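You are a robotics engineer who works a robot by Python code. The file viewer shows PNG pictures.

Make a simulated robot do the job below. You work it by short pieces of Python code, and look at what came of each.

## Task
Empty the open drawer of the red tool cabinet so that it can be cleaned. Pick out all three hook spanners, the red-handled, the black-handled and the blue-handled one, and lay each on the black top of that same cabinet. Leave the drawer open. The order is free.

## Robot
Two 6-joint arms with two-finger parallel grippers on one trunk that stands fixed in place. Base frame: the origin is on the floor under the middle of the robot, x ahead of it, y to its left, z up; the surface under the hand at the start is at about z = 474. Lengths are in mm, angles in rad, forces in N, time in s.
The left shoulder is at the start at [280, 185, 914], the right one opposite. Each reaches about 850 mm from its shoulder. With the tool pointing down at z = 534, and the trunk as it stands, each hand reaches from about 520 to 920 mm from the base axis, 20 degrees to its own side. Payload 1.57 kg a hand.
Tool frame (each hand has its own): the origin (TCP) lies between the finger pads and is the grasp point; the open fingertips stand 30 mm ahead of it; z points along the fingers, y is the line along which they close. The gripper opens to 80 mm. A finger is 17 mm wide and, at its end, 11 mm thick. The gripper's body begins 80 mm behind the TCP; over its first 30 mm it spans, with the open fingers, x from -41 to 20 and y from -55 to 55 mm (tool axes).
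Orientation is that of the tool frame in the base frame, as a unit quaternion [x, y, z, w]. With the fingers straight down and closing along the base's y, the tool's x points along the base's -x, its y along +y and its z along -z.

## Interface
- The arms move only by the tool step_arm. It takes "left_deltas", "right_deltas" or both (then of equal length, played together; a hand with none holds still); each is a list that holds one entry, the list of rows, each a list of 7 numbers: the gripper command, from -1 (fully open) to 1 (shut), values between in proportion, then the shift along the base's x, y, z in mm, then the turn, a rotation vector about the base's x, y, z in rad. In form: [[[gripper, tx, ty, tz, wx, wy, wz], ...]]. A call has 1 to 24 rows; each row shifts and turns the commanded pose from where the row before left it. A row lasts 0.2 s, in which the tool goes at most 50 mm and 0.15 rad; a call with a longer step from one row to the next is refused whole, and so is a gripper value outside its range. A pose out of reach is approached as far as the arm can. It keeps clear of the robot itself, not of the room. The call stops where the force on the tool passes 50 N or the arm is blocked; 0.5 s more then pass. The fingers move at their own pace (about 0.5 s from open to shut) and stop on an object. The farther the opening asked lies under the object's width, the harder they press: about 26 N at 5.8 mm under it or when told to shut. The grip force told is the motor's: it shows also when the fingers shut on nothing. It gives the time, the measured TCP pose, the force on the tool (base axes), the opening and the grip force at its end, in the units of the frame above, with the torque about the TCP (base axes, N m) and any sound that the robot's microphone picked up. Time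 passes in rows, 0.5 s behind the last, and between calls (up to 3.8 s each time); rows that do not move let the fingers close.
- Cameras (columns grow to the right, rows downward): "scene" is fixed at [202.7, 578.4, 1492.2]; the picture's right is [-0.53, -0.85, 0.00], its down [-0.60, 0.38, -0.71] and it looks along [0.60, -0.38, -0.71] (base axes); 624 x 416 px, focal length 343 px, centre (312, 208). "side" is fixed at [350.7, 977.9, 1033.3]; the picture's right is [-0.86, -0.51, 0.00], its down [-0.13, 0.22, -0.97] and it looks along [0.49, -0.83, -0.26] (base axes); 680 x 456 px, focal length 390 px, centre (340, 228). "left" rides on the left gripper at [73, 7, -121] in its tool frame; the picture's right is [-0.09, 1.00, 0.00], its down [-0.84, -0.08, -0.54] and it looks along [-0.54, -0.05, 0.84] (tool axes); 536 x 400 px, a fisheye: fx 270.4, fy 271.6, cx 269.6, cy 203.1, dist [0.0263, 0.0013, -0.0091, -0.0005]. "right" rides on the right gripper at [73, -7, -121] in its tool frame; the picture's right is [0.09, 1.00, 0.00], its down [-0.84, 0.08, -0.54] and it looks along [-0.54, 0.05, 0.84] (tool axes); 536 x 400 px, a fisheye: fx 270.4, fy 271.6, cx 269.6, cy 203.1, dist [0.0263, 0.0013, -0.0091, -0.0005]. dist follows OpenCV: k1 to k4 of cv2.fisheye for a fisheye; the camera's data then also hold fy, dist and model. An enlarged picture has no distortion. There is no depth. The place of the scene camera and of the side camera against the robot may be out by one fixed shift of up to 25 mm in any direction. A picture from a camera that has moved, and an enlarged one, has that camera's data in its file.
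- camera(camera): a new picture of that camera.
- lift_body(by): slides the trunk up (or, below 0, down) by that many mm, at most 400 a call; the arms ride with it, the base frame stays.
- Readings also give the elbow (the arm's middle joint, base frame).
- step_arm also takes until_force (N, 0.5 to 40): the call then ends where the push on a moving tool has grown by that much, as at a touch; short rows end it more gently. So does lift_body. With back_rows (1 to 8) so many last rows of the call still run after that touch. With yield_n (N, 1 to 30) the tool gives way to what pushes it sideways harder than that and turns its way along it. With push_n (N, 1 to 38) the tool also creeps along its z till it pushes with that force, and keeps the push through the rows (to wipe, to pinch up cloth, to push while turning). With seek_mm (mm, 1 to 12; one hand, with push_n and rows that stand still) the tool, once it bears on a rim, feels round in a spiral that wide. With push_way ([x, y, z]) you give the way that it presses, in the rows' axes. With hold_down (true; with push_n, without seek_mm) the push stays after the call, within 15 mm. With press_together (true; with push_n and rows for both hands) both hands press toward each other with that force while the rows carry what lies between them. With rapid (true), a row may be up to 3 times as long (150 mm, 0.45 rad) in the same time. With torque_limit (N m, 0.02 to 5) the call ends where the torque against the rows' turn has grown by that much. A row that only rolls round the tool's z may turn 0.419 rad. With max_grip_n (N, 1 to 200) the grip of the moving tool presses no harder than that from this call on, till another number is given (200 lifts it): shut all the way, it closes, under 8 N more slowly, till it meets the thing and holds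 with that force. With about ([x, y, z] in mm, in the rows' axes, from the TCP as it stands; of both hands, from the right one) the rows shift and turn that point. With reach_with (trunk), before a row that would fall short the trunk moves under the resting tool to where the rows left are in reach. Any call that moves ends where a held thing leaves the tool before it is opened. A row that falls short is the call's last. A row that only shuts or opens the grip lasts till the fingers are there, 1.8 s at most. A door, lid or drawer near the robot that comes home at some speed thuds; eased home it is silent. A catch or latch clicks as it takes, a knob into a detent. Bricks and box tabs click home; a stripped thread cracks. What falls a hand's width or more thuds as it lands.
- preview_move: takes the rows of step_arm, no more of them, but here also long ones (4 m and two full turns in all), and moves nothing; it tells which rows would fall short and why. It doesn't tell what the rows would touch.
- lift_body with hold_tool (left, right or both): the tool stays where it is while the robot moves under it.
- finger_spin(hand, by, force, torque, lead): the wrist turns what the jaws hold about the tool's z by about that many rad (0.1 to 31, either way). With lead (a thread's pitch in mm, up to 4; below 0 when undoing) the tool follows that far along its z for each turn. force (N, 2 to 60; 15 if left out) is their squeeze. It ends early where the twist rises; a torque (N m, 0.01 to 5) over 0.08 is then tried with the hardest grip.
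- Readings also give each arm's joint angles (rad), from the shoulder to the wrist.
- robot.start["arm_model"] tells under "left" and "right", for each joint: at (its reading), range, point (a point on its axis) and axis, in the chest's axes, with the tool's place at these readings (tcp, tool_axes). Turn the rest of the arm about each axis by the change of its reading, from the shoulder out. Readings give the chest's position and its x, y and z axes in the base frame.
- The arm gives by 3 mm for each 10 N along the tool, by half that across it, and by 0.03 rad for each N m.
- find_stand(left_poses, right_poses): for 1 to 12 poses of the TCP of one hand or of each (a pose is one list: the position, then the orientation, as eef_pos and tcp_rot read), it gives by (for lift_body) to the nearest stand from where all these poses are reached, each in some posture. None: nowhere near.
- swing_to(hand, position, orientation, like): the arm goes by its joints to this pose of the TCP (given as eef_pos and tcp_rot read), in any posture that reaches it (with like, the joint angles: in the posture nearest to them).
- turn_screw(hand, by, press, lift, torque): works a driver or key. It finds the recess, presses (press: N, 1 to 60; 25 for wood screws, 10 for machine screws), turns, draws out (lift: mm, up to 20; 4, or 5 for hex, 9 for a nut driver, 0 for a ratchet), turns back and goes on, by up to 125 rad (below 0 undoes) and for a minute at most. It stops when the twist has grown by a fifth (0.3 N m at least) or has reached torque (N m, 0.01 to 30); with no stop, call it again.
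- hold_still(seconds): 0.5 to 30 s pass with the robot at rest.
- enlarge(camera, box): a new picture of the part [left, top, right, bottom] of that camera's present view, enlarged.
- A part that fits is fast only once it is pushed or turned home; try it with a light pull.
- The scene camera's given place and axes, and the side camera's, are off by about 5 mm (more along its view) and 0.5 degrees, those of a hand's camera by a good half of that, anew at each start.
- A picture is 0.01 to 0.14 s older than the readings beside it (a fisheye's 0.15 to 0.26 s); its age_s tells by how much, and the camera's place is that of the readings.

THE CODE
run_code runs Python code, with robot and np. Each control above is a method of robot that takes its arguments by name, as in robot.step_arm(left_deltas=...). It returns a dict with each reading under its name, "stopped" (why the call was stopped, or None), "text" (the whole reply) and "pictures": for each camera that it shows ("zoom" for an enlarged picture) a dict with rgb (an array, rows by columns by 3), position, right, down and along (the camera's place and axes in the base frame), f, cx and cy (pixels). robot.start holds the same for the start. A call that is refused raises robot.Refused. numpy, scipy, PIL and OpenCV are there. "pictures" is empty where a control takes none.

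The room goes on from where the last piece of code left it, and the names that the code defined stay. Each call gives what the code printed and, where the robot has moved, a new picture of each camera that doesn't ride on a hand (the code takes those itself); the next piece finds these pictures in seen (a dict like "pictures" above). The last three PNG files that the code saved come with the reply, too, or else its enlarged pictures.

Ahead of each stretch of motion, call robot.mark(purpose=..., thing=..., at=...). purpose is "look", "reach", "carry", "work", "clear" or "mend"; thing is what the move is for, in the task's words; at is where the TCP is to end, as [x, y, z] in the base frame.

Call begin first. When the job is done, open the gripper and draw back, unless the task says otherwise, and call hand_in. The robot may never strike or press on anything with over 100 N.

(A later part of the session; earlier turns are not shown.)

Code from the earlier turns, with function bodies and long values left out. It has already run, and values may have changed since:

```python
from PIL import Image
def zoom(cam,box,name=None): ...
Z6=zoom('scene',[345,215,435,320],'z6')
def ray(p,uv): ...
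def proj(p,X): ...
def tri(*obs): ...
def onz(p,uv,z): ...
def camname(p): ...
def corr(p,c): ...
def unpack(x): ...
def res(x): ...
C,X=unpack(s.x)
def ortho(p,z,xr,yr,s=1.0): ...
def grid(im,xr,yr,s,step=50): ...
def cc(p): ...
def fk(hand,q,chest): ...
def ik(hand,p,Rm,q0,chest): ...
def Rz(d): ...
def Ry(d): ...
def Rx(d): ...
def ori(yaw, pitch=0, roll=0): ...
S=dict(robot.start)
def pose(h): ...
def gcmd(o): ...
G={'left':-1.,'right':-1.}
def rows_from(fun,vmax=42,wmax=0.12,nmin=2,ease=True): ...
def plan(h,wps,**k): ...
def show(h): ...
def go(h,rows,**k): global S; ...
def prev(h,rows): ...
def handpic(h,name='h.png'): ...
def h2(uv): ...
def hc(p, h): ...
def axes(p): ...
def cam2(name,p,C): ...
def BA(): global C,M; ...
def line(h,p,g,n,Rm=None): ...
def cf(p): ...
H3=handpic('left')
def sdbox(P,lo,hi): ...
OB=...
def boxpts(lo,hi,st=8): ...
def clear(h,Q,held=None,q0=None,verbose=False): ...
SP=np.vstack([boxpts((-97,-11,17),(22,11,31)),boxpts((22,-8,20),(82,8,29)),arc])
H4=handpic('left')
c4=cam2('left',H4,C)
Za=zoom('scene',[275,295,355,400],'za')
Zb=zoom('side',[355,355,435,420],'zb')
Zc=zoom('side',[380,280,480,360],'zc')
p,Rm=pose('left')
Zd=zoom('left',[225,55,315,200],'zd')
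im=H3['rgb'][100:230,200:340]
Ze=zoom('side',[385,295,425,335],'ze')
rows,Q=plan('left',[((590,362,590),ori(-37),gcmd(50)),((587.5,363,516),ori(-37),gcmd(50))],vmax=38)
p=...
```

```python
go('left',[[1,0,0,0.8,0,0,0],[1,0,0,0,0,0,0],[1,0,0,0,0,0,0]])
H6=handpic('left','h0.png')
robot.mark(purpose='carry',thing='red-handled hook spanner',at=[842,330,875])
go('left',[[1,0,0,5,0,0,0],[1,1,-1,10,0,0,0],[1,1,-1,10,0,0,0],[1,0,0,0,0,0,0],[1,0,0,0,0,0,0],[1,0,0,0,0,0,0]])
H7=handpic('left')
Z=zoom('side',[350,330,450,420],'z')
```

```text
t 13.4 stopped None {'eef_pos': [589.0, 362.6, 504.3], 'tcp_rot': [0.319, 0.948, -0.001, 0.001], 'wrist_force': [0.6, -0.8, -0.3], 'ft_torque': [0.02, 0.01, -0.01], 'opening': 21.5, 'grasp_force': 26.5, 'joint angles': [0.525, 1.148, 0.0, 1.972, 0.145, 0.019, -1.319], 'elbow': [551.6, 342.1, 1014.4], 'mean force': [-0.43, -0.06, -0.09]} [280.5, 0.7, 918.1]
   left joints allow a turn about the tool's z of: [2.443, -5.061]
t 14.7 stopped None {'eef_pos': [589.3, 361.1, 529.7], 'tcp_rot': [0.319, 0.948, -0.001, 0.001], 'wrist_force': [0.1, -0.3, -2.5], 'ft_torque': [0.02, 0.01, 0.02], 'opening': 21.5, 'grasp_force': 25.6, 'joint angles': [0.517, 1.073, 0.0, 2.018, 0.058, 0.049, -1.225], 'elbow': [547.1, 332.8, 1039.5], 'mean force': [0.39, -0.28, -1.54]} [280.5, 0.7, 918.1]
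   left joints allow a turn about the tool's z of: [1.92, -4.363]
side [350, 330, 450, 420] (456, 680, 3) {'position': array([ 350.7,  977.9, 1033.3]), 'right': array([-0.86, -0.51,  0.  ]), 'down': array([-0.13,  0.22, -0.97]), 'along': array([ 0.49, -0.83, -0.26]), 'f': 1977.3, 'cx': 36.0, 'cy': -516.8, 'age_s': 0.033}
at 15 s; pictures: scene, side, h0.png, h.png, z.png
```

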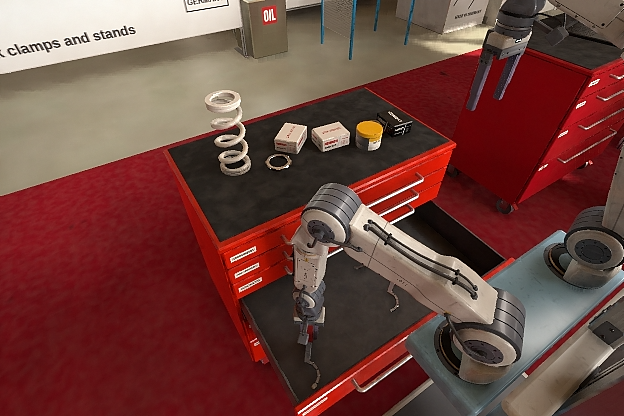

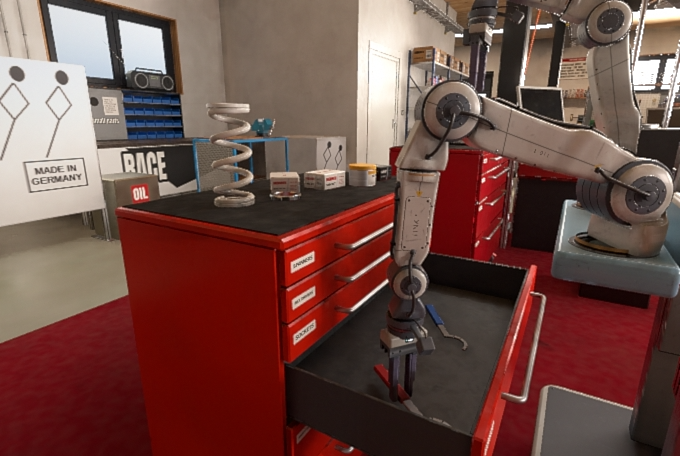

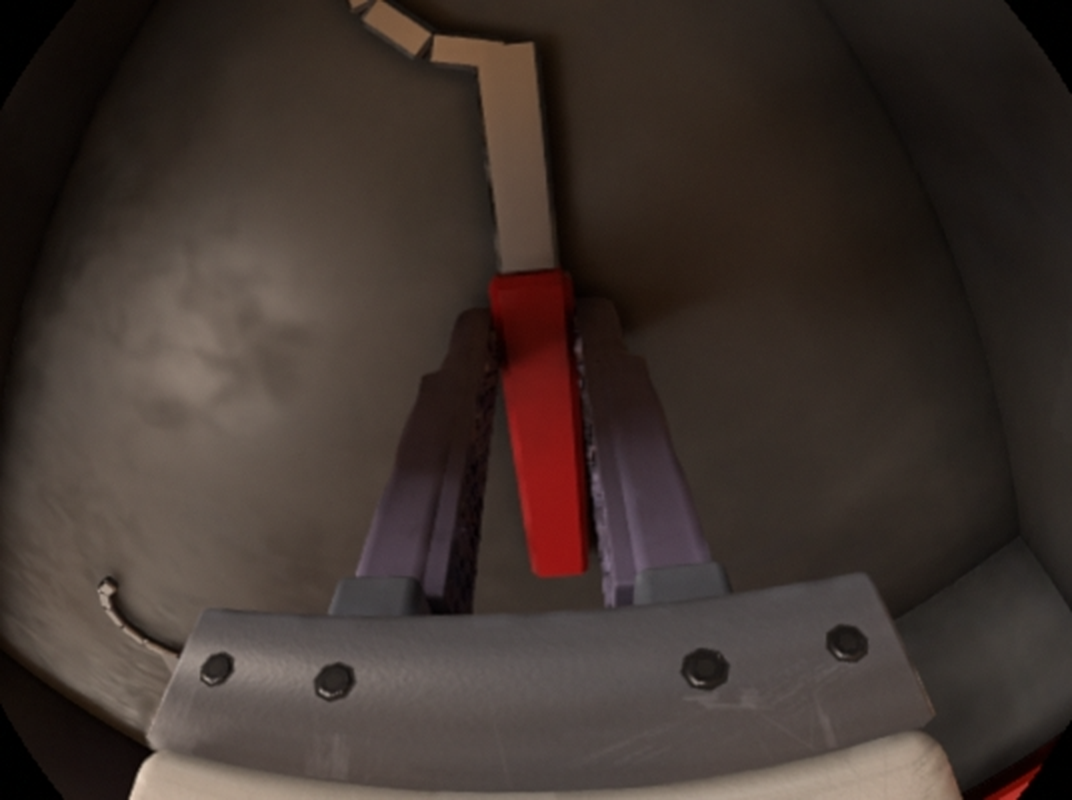

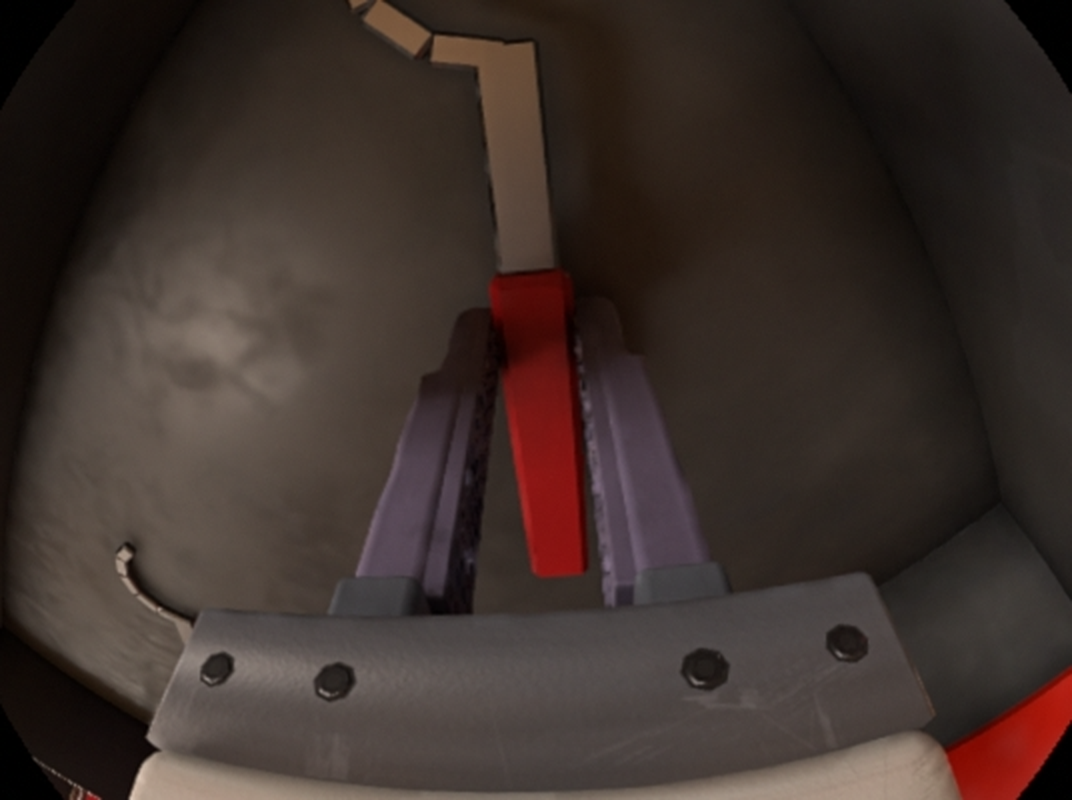

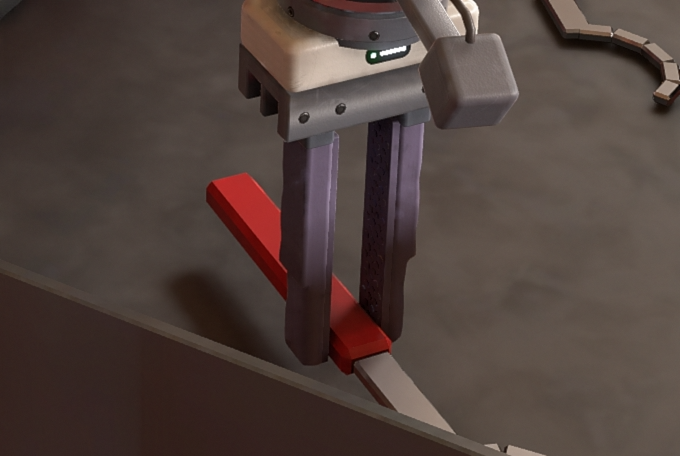

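```python
rows,Q=plan('left',[((596,352,690),ori(-40),1),((645,340,890),ori(-62),1),((750,333,940),ori(-79),1),((835,330,920),ori(-85),1),((842,330,886),ori(-85),1)],vmax=29)
clear('left',Q[1:-1],SP);print(len(rows))
go('left',rows)
H8=handpic('left')
Z=zoom('side',[190,140,340,250],'z')
```

```text
{'fing': (21, 'cab', 21), 'body': (45, 'h1', 7), 'cam': (65, 'wallL', 0), 'neck': (68, 'h1', 5), 'wrist': (56, 'h1', 1), 'fore': (63, 'h1', 1), 'elbow': (209, 'cab', 0), 'held': (20, 'h1', 10)}
23
t 19.8 stopped None {'eef_pos': [842.4, 329.9, 885.1], 'tcp_rot': [0.675, 0.738, 0.001, -0.001], 'wrist_force': [0.1, -1.0, -1.7], 'ft_torque': [0.01, -0.02, 0.02], 'opening': 21.5, 'grasp_force': 25.9, 'joint angles': [0.25, 0.948, 0.0, 0.644, -0.003, 1.55, -1.731], 'elbow': [557.2, 258.4, 1078.3], 'mean force': [0.39, -0.28, -1.54]} [280.5, 0.6, 918.2]
   left joints allow a turn about the tool's z of: [1.222, -4.712]
side [190, 140, 340, 250] (456, 680, 3) {'position': array([ 350.7,  977.9, 1033.3]), 'right': array([-0.86, -0.51,  0.  ]), 'down': array([-0.13,  0.22, -0.97]), 'along': array([ 0.49, -0.83, -0.26]), 'f': 1617.8, 'cx': 650.9, 'cy': 364.8, 'age_s': 0.044}
at 20 s; pictures: scene, side, h.png, z.png
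```

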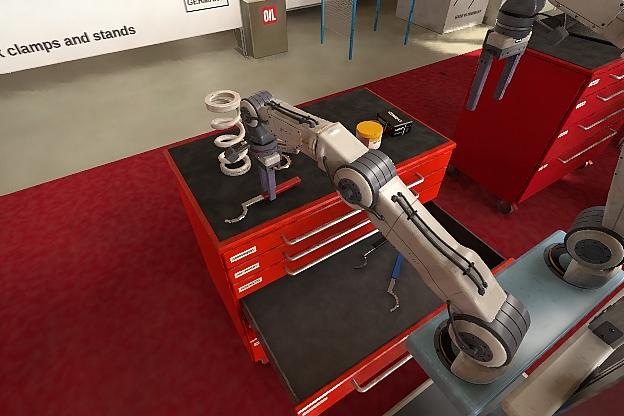

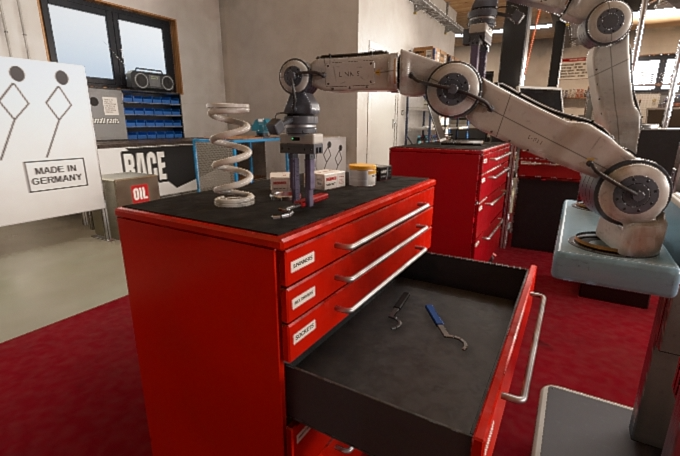

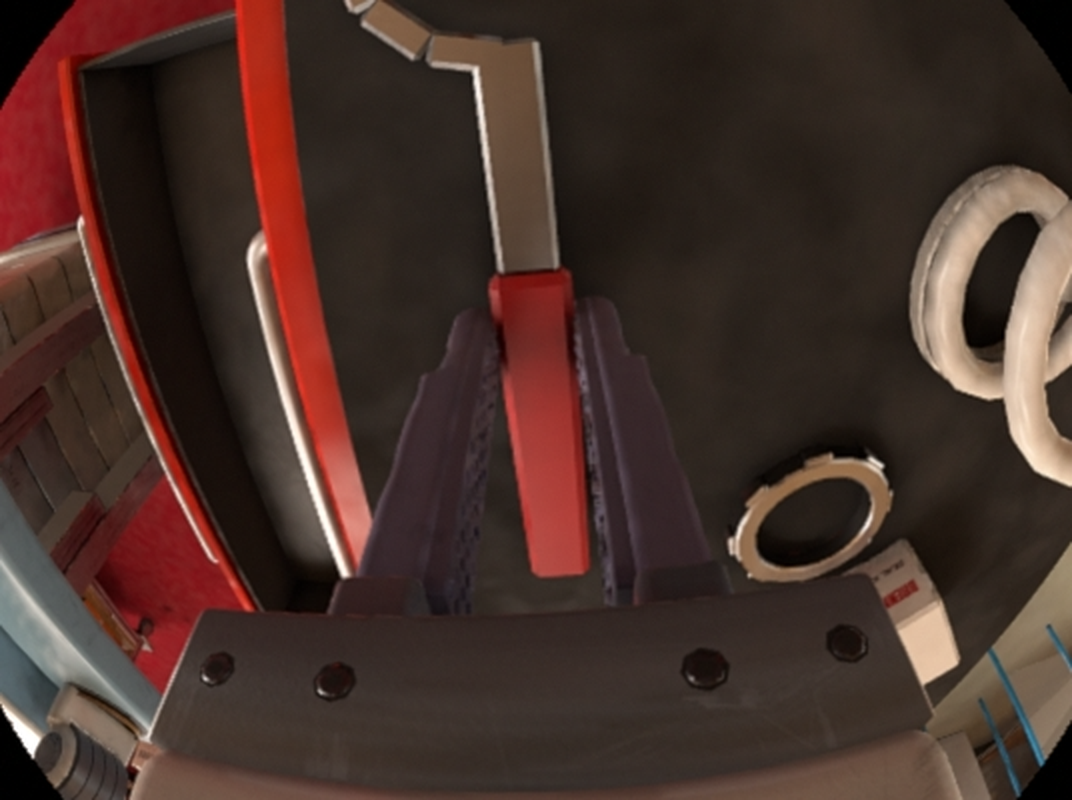

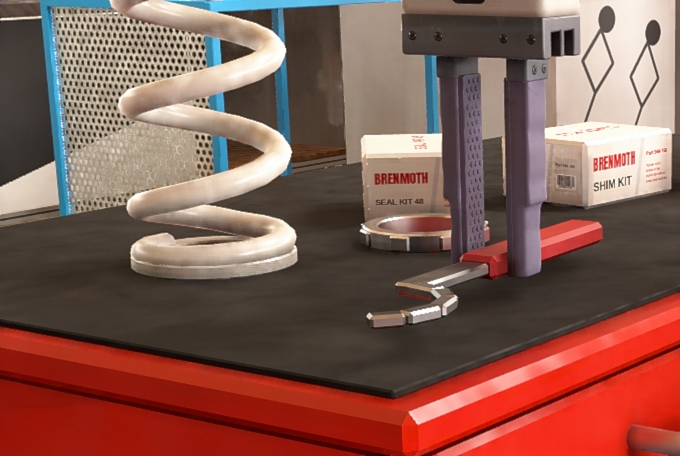

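```python
go('left',[[1,0,0,-3,0,0,0]]*2+[[1,0,0,-2,0,0,0]]*7,until_force=3)
```

```text
t 21.7 stopped stopped in row 7 (left hand): the force on the tool changed by as much as was asked; the commanded pose now lies on the row's line, as far along as the tool got {'eef_pos': [842.4, 330.1, 874.0], 'tcp_rot': [0.674, 0.739, 0.001, 0.001], 'wrist_force': [0.2, 0.2, -1.6], 'ft_torque': [0.03, 0.0, -0.01], 'opening': 21.5, 'grasp_force': 25.9, 'joint angles': [0.251, 0.955, 0.0, 0.665, 0.002, 1.52, -1.733], 'elbow': [561.9, 255.9, 1074.4], 'mean force': [0.39, -0.28, -1.54]} [280.5, 0.7, 918.1]
   left joints allow a turn about the tool's z of: [1.222, -4.712]
   stopped in row 7 (left hand): the force on the tool changed by as much as was asked; the commanded pose now lies on the row's line, as far along as the tool got
at 22 s; pictures: scene, side
```

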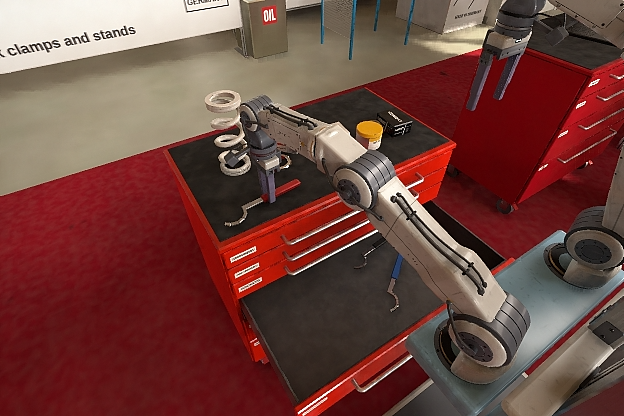

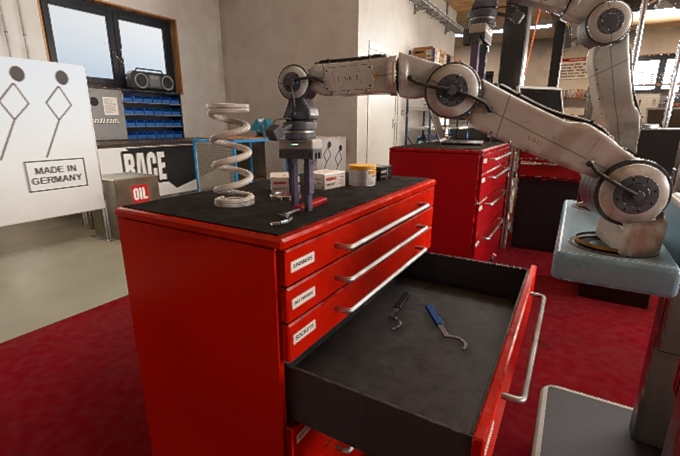

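```python
robot.mark(purpose='clear',thing='red-handled hook spanner',at=[720,295,975])
g=gcmd(48);G['left']=g
rows,Q=plan('left',[((840,330,915),ori(-85),g),((800,320,958),ori(-72),g),((720,295,975),ori(-45),g)],vmax=38)
go('left',[[g,0,0,0,0,0,0]]*2+rows)
OB['cab']=((748,-308,610),(1222,514,844))
Zf=zoom('scene',[345,220,425,320],'zf')
for n,uv in {'blue end':(358,150),'blue neck':(327,247),'black end':(334,66),'black neck':(250,121)}.items(): print(n,onz(cf(Z6),uv,490))
c4=cam2('left',H4,C);print(onz(c4,h2((259,499)),490),onz(c4,h2((269,578)),490),onz(c4,h2((356,593)),490))
print(onz(cf(Zc),(334,141),490),onz(cf(Zc),(398,247),490))
g=gcmd(50)
rows,Q=plan('right',[((598,-30,800),ori(-45),g),((603,-12,640),ori(-55.8),g),((618,-10,548),ori(-55.8),g)])
clear('right',Q+[(np.array([627,-10,505]),ori(-55.8),g)]);prev('right',rows)
```

```text
t 24.7 stopped None {'eef_pos': [721.0, 294.0, 974.7], 'tcp_rot': [0.383, 0.924, -0.003, 0.0], 'wrist_force': [-0.3, 0.8, -0.2], 'ft_torque': [0.02, -0.01, 0.04], 'opening': 47.4, 'grasp_force': 0.2, 'joint angles': [0.244, 0.401, 0.0, 1.314, 0.003, 1.428, -1.03], 'elbow': [437.0, 224.0, 1199.4], 'mean force': [0.39, -0.28, -1.54]} [280.5, 0.6, 918.2]
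   left joints allow a turn about the tool's z of: [1.92, -4.014]
scene [345, 220, 425, 320] (416, 624, 3) {'position': array([ 202.7,  578.4, 1492.2]), 'right': array([-0.53, -0.85,  0.  ]), 'down': array([-0.6 ,  0.38, -0.71]), 'along': array([ 0.6 , -0.38, -0.71]), 'f': 1425.7, 'cx': 8.3, 'cy': -49.9, 'age_s': 0.025}
blue end [681.46 -89.93 490.  ]
blue neck [617.39   4.94 490.  ]
black end [ 770.21 -140.69  490.  ]
black neck [760.7  -28.04 490.  ]
[613.61  -0.77 490.  ] [ 679.35 -101.79  490.  ] [754.89 -37.21 490.  ]
[680.99 -93.65 490.  ] [616.79   3.17 490.  ]
{'fing': (55, 'h3', 16), 'body': (17, 'h3', 17), 'cam': (93, 'h3', 17), 'neck': (36, 'h2', 17), 'wrist': (18, 'h2', 17), 'fore': (25, 'h2', 17), 'elbow': (167, 'cab', 17)}
16 every row is in reach
at 25 s; pictures: scene, side, zf.png
```

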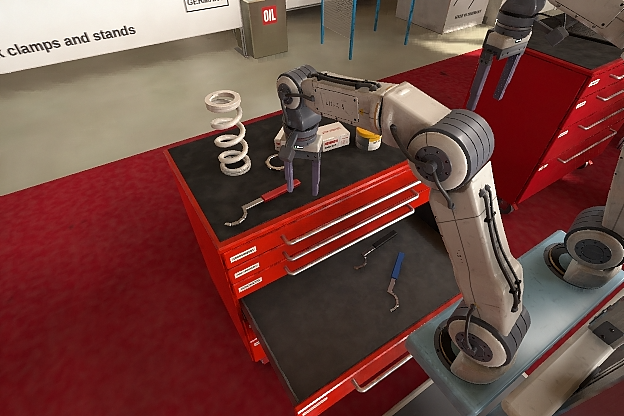

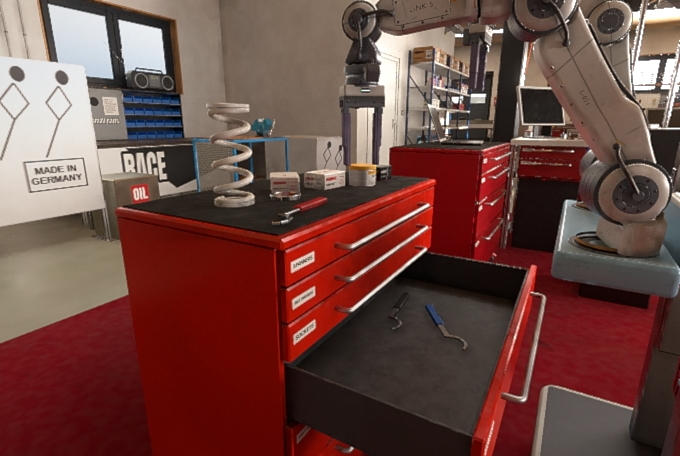

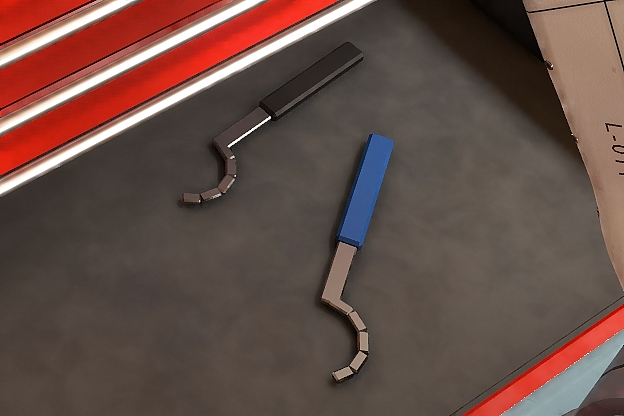

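```python
robot.mark(purpose='reach',thing='blue-handled hook spanner',at=[627,-10,505])
go('right',rows)
H9=handpic('right')
Z=zoom('side',[340,170,500,370],'z')
```

```text
t 28.4 stopped None {'eef_pos': [617.1, -8.7, 547.8], 'tcp_rot': [0.466, 0.885, -0.002, -0.002], 'wrist_force': [0.0, 0.0, -0.3], 'ft_torque': [0.01, -0.04, 0.02], 'opening': 50.1, 'grasp_force': 0.1, 'joint angles': [-0.48, 1.033, 0.0, 1.95, 0.002, 0.164, 1.447], 'elbow': [545.8, -45.3, 1053.2], 'mean force': [-0.17, 0.21, 0.11]} [280.5, 0.6, 918.2]
   right joints allow a turn about the tool's z of: [1.571, -4.538]
side [340, 170, 500, 370] (456, 680, 3) {'position': array([ 350.7,  977.9, 1033.3]), 'right': array([-0.86, -0.51,  0.  ]), 'down': array([-0.13,  0.22, -0.97]), 'along': array([ 0.49, -0.83, -0.26]), 'f': 889.8, 'cx': 157.6, 'cy': 132.2, 'age_s': 0.037}
at 28 s; pictures: scene, side, h.png, z.png
```

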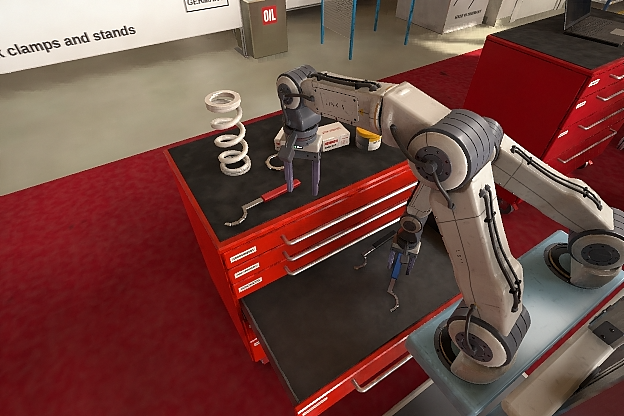

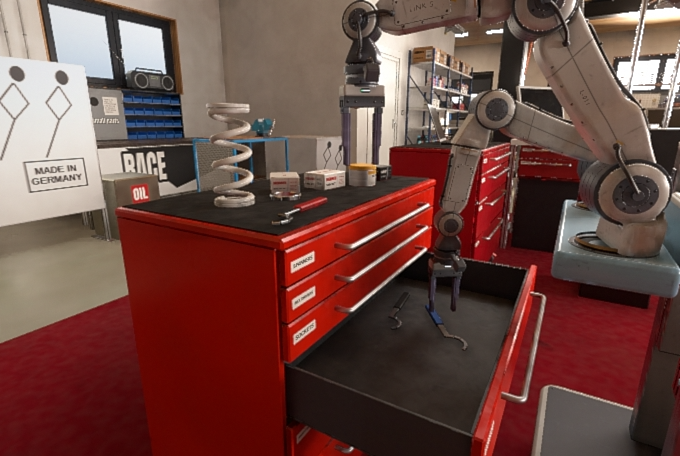

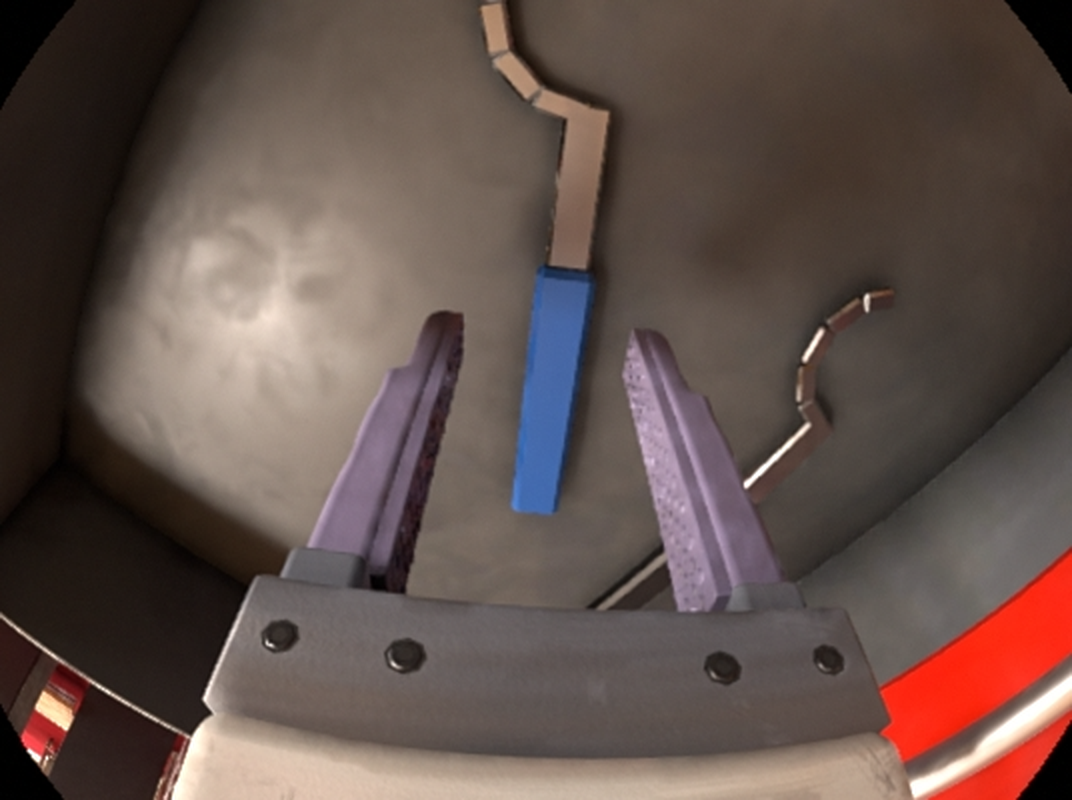

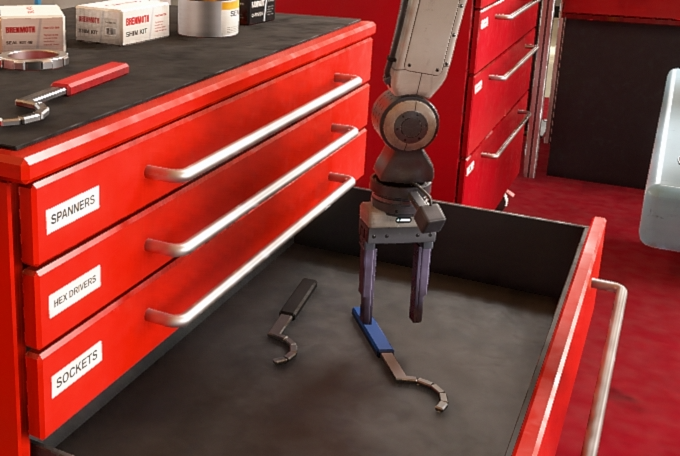

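```python
c=cam2('right',H9,C)
n_,e_=onz(c,h2((566,276)),490),onz(c,h2((534,512)),490);d=(e_-n_)/np.linalg.norm(e_-n_)
print(n_,e_,np.degrees(np.arctan2(d[1],d[0])),n_+17*d)
print('black elbow',onz(c,h2((822,422)),487),'tip',onz(c,h2((893,296)),487),'back wall',onz(c,h2((1000,416)),474),onz(c,h2((850,543)),474))
for uv in ((940,770),(1060,683)): print('h3',onz(c,h2(uv),650))
p,Rm=pose('right');print([2*proj(c,p+Rm@np.array([8.5,s*25,29])) for s in (-1,1)])
rows,Q=plan('right',[((626,-10.5,514),ori(-56),g)],vmax=18)
go('right',rows)
if not S['stopped']:
    go('right',line('right',(626,-10.5,504.7),g,3),until_force=3)
H10=handpic('right')
```

```text
[618.01   5.29 490.  ] [680.7  -88.23 490.  ] -56.16375018909789 [627.47  -8.83 490.  ]
black elbow [749.43  31.92 487.  ] tip [723.44  91.02 487.  ] back wall [856.83 114.12 474.  ] [857.54  -4.2  474.  ]
h3 [694.01  23.16 650.  ]
h3 [685.68  51.71 650.  ]
[array([457.69, 304.55]), array([619.88, 318.9 ])]
t 30.1 stopped None {'eef_pos': [625.8, -11.4, 512.1], 'tcp_rot': [0.469, 0.883, 0.001, 0.003], 'wrist_force': [0.0, 0.4, -0.5], 'ft_torque': [0.01, -0.02, 0.02], 'opening': 50.1, 'grasp_force': 0.1, 'joint angles': [-0.468, 1.143, 0.0, 1.871, -0.028, 0.124, 1.473], 'elbow': [559.3, -43.4, 1020.1], 'mean force': [-0.17, 0.21, 0.11]} [280.5, 0.6, 918.2]
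   right joints allow a turn about the tool's z of: [1.571, -4.538]
t 31.1 stopped None {'eef_pos': [625.3, -10.2, 505.3], 'tcp_rot': [0.469, 0.883, 0.0, 0.002], 'wrist_force': [0.8, -0.1, -0.3], 'ft_torque': [0.02, 0.01, 0.0], 'opening': 50.1, 'grasp_force': 0.1, 'joint angles': [-0.468, 1.162, 0.0, 1.857, -0.03, 0.117, 1.475], 'elbow': [561.9, -45.8, 1011.8], 'mean force': [-0.17, 0.21, 0.11]} [280.5, 0.6, 918.2]
   right joints allow a turn about the tool's z of: [1.571, -4.538]
at 31 s; pictures: scene, side, h.png
```

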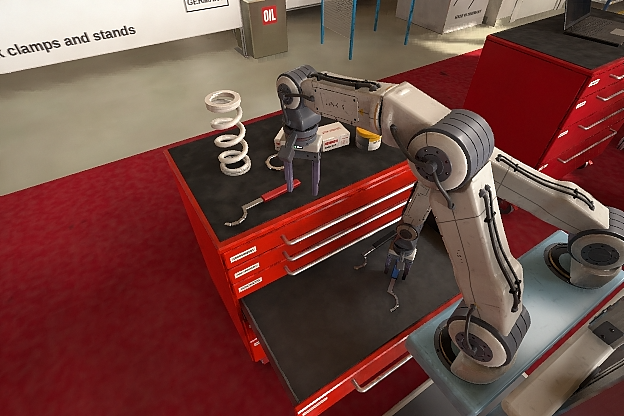

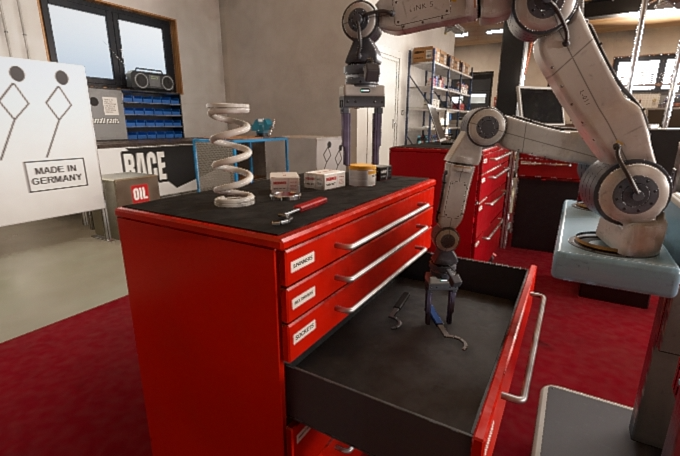

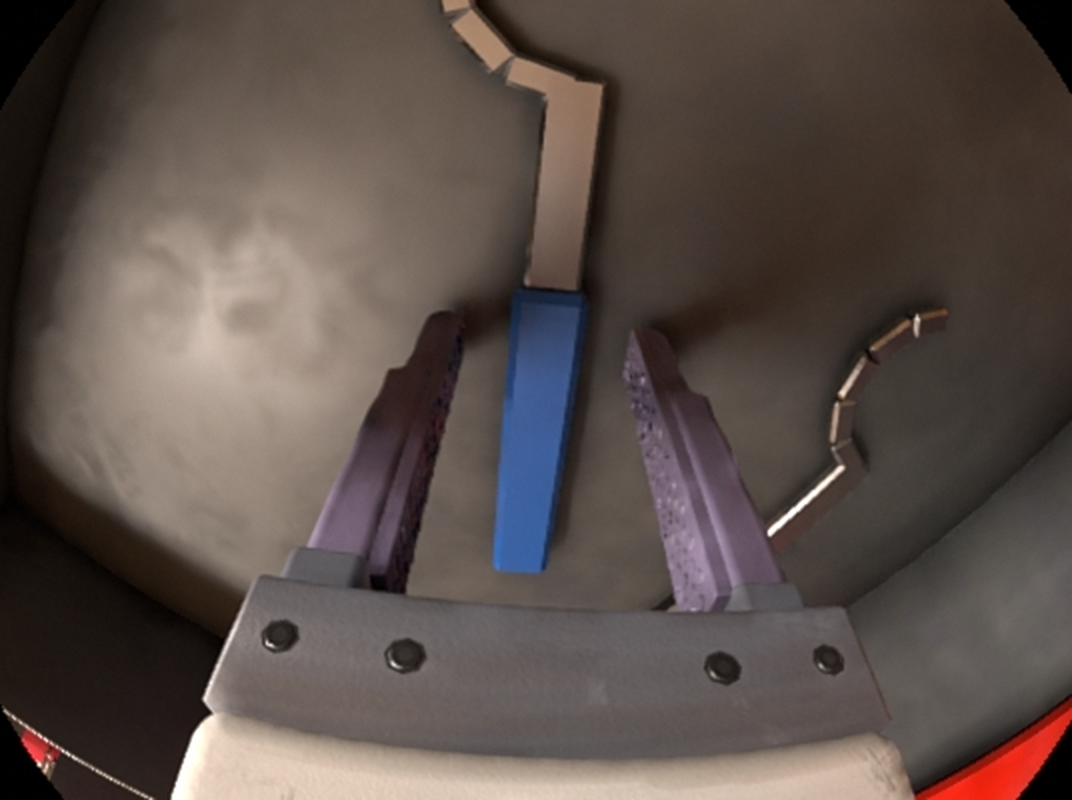

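```python
go('right',[[1,0,0,-0.7,0,0,0],[1,0,0,0,0,0,0],[1,0,0,0,0,0,0]])
H11=handpic('right','h0.png')
rows,Q=plan('right',[((612,-13,550),ori(-57),1),((600,-40,700),ori(-66),1),((650,-110,890),ori(-82),1),((745,-155,935),ori(-90),1),((818,-170,918),ori(-90),1),((824,-170,882),ori(-90),1)],vmax=29)
clear('right',Q[1:-1],SP);prev('right',rows)
if 19<S['right_opening']<24:
    robot.mark(purpose='carry',thing='blue-handled hook spanner',at=[824,-170,874])
    go('right',rows)
H12=handpic('right')
Z=zoom('side',[320,120,460,220],'z')
```

```text
t 32.0 stopped None {'eef_pos': [625.5, -10.1, 505.2], 'tcp_rot': [0.471, 0.882, 0.001, 0.002], 'wrist_force': [-1.1, -0.9, 3.1], 'ft_torque': [-0.05, 0.01, -0.04], 'opening': 21.5, 'grasp_force': 26.2, 'joint angles': [-0.468, 1.162, 0.0, 1.855, -0.03, 0.119, 1.478], 'elbow': [561.9, -45.8, 1011.8], 'mean force': [-0.23, 0.54, 2.86]} [280.4, 0.6, 918.2]
   right joints allow a turn about the tool's z of: [1.571, -4.538]
{'fing': (19, 'cab', 22), 'body': (17, 'h3', 0), 'cam': (82, 'jar', 22), 'neck': (42, 'h3', 0), 'wrist': (25, 'h2', 0), 'fore': (32, 'h2', 0), 'elbow': (178, 'cab', 0), 'held': (18, 'cab', 22)}
24 every row is in reach
t 37.4 stopped None {'eef_pos': [827.6, -171.3, 879.2], 'tcp_rot': [0.706, 0.708, 0.002, -0.002], 'wrist_force': [0.4, -0.4, -2.4], 'ft_torque': [0.02, 0.04, 0.03], 'opening': 21.5, 'grasp_force': 25.5, 'joint angles': [-0.024, 0.77, 0.0, 1.0, 0.003, 1.37, 1.592], 'elbow': [533.7, -178.8, 1124.0], 'mean force': [-0.23, 0.54, 2.86]} [280.6, 0.6, 918.1]
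   right joints allow a turn about the tool's z of: [1.396, -4.538]
side [320, 120, 460, 220] (456, 680, 3) {'position': array([ 350.7,  977.9, 1033.3]), 'right': array([-0.86, -0.51,  0.  ]), 'down': array([-0.13,  0.22, -0.97]), 'along': array([ 0.49, -0.83, -0.26]), 'f': 1779.6, 'cx': 112.0, 'cy': 492.5, 'age_s': 0.056}
at 37 s; pictures: scene, side, h0.png, h.png, z.png
```

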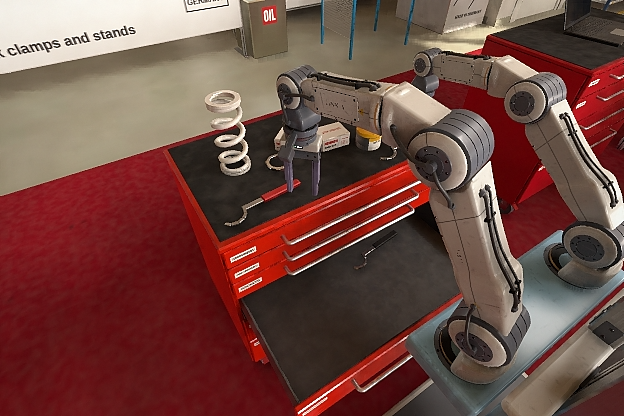

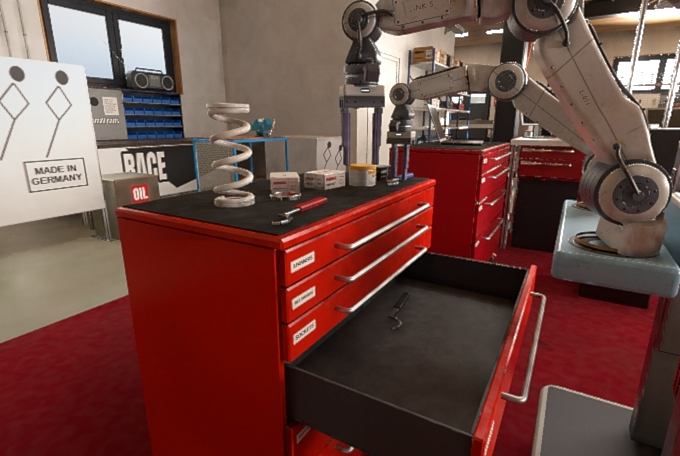

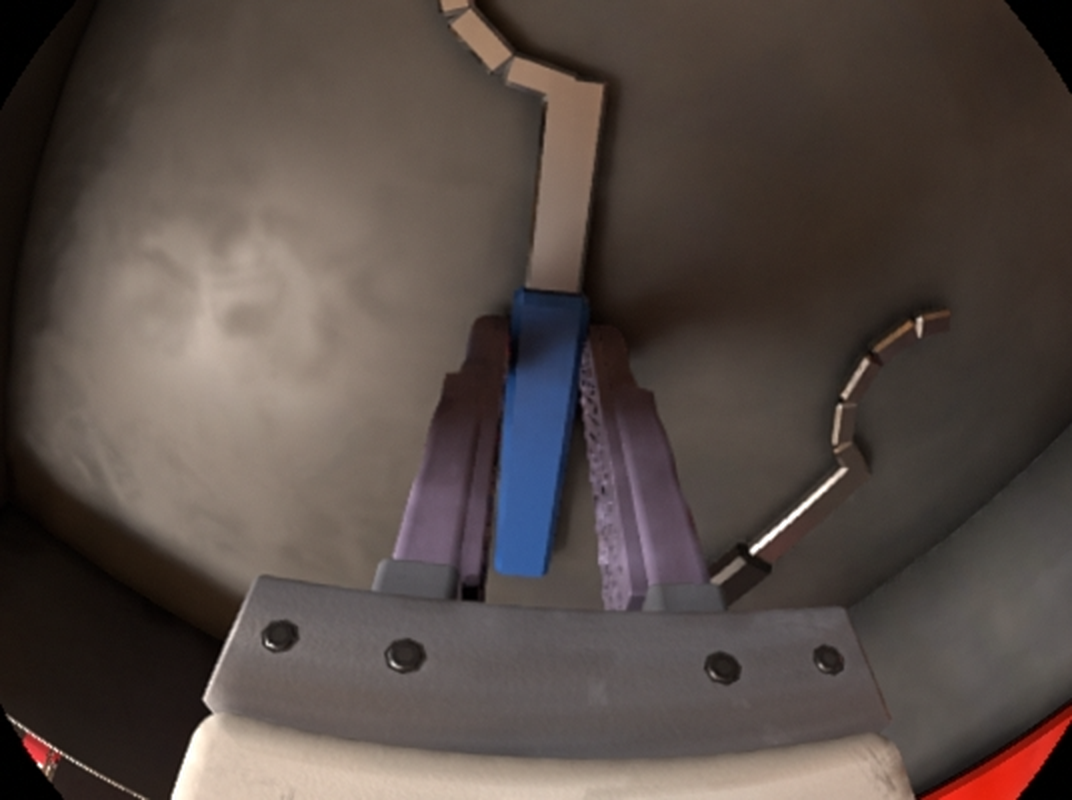

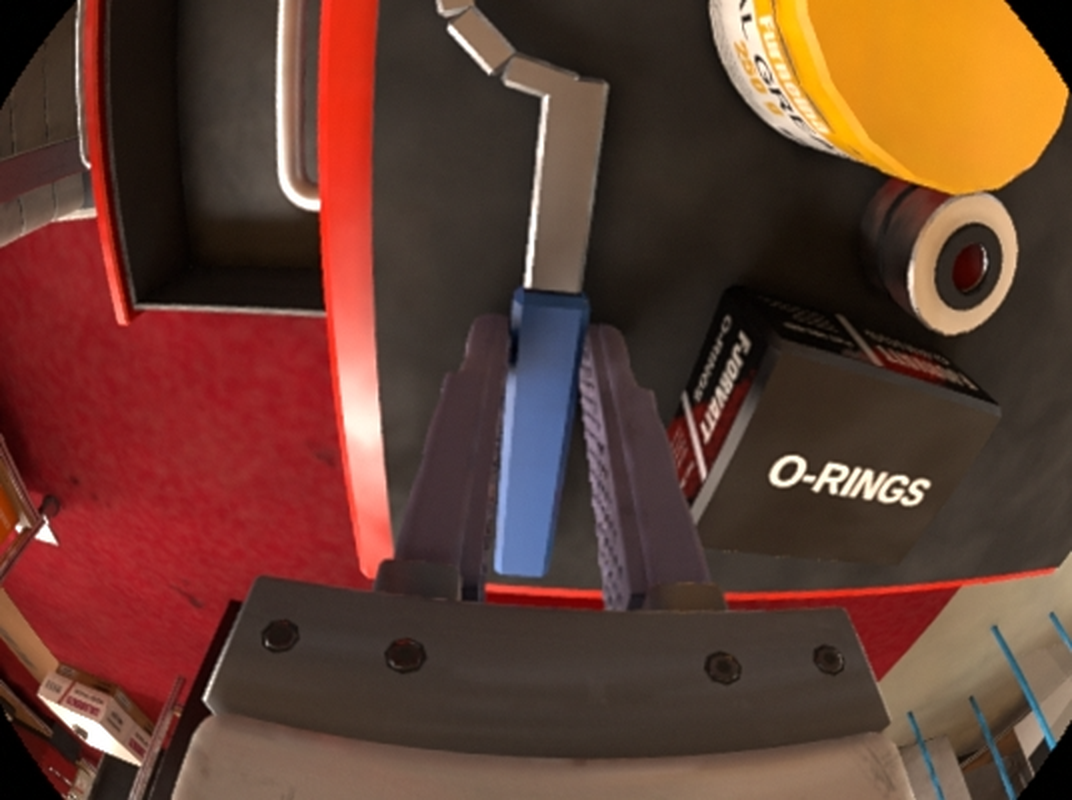

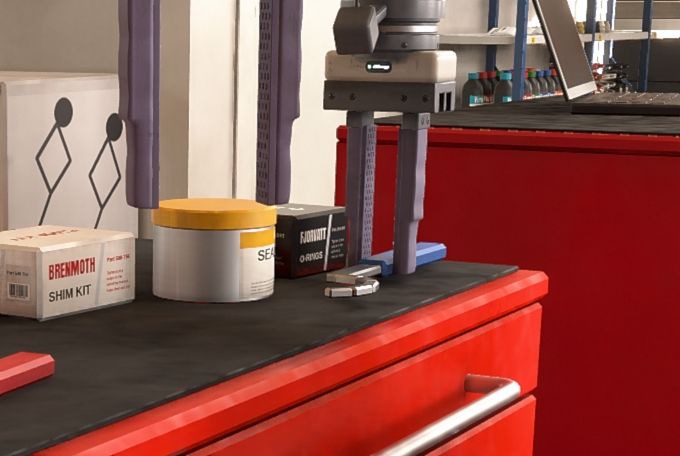

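```python
go('right',[[1,0,0,-1.5,0,0,0]]*7,until_force=3)
if S['stopped'] and S['right_eef_pos'][2]<877:
    robot.mark(purpose='clear',thing='blue-handled hook spanner',at=[680,-260,1010])
    g=gcmd(40);G['right']=g;p,_=pose('right')
    rows,Q=plan('right',[((p[0]-2,p[1],915),ori(-90),g),((780,-205,975),ori(-84),g),((680,-260,1010),ori(-65),-1)],vmax=38)
    go('right',[[g,0,0,0,0,0,0]]*2+rows)
Z=zoom('side',[320,120,460,220],'z')
H13=handpic('right')
c=cam2('right',H11,C)
print('black neck',onz(c,h2((760,558)),490),'elbow',onz(c,h2((858,466)),487))
```

```text
t 39.3 stopped stopped in row 7 (right hand): the force on the tool changed by as much as was asked; the commanded pose now lies on the row's line, as far along as the tool got {'eef_pos': [826.5, -170.5, 874.8], 'tcp_rot': [0.706, 0.708, -0.001, 0.001], 'wrist_force': [0.4, 0.0, -1.1], 'ft_torque': [0.02, -0.06, -0.01], 'opening': 21.5, 'grasp_force': 26.2, 'joint angles': [-0.026, 0.766, 0.0, 1.025, -0.002, 1.347, 1.593], 'elbow': [531.4, -176.1, 1125.3], 'mean force': [-0.23, 0.54, 2.86]} [280.5, 0.6, 918.1]
   right joints allow a turn about the tool's z of: [1.396, -4.538]
   stopped in row 7 (right hand): the force on the tool changed by as much as was asked; the commanded pose now lies on the row's line, as far along as the tool got
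t 42.3 stopped None {'eef_pos': [678.4, -259.7, 1013.1], 'tcp_rot': [0.54, 0.841, 0.004, -0.001], 'wrist_force': [0.0, 0.0, 0.1], 'ft_torque': [-0.02, 0.0, -0.01], 'opening': 79.8, 'grasp_force': 0.1, 'joint angles': [0.19, 0.236, 0.0, 1.426, 0.007, 1.478, 0.951], 'elbow': [389.5, -202.6, 1227.6], 'mean force': [-0.23, 0.54, 2.86]} [280.5, 0.6, 918.2]
   right joints allow a turn about the tool's z of: [1.92, -3.84]
side [320, 120, 460, 220] (456, 680, 3) {'position': array([ 350.7,  977.9, 1033.3]), 'right': array([-0.86, -0.51,  0.  ]), 'down': array([-0.13,  0.22, -0.97]), 'along': array([ 0.49, -0.83, -0.26]), 'f': 1779.6, 'cx': 112.0, 'cy': 492.5, 'age_s': 0.053}
black neck [753.35 -23.54 490.  ] elbow [749.14  30.99 487.  ]
at 42 s; pictures: scene, side, z.png, h.png
```

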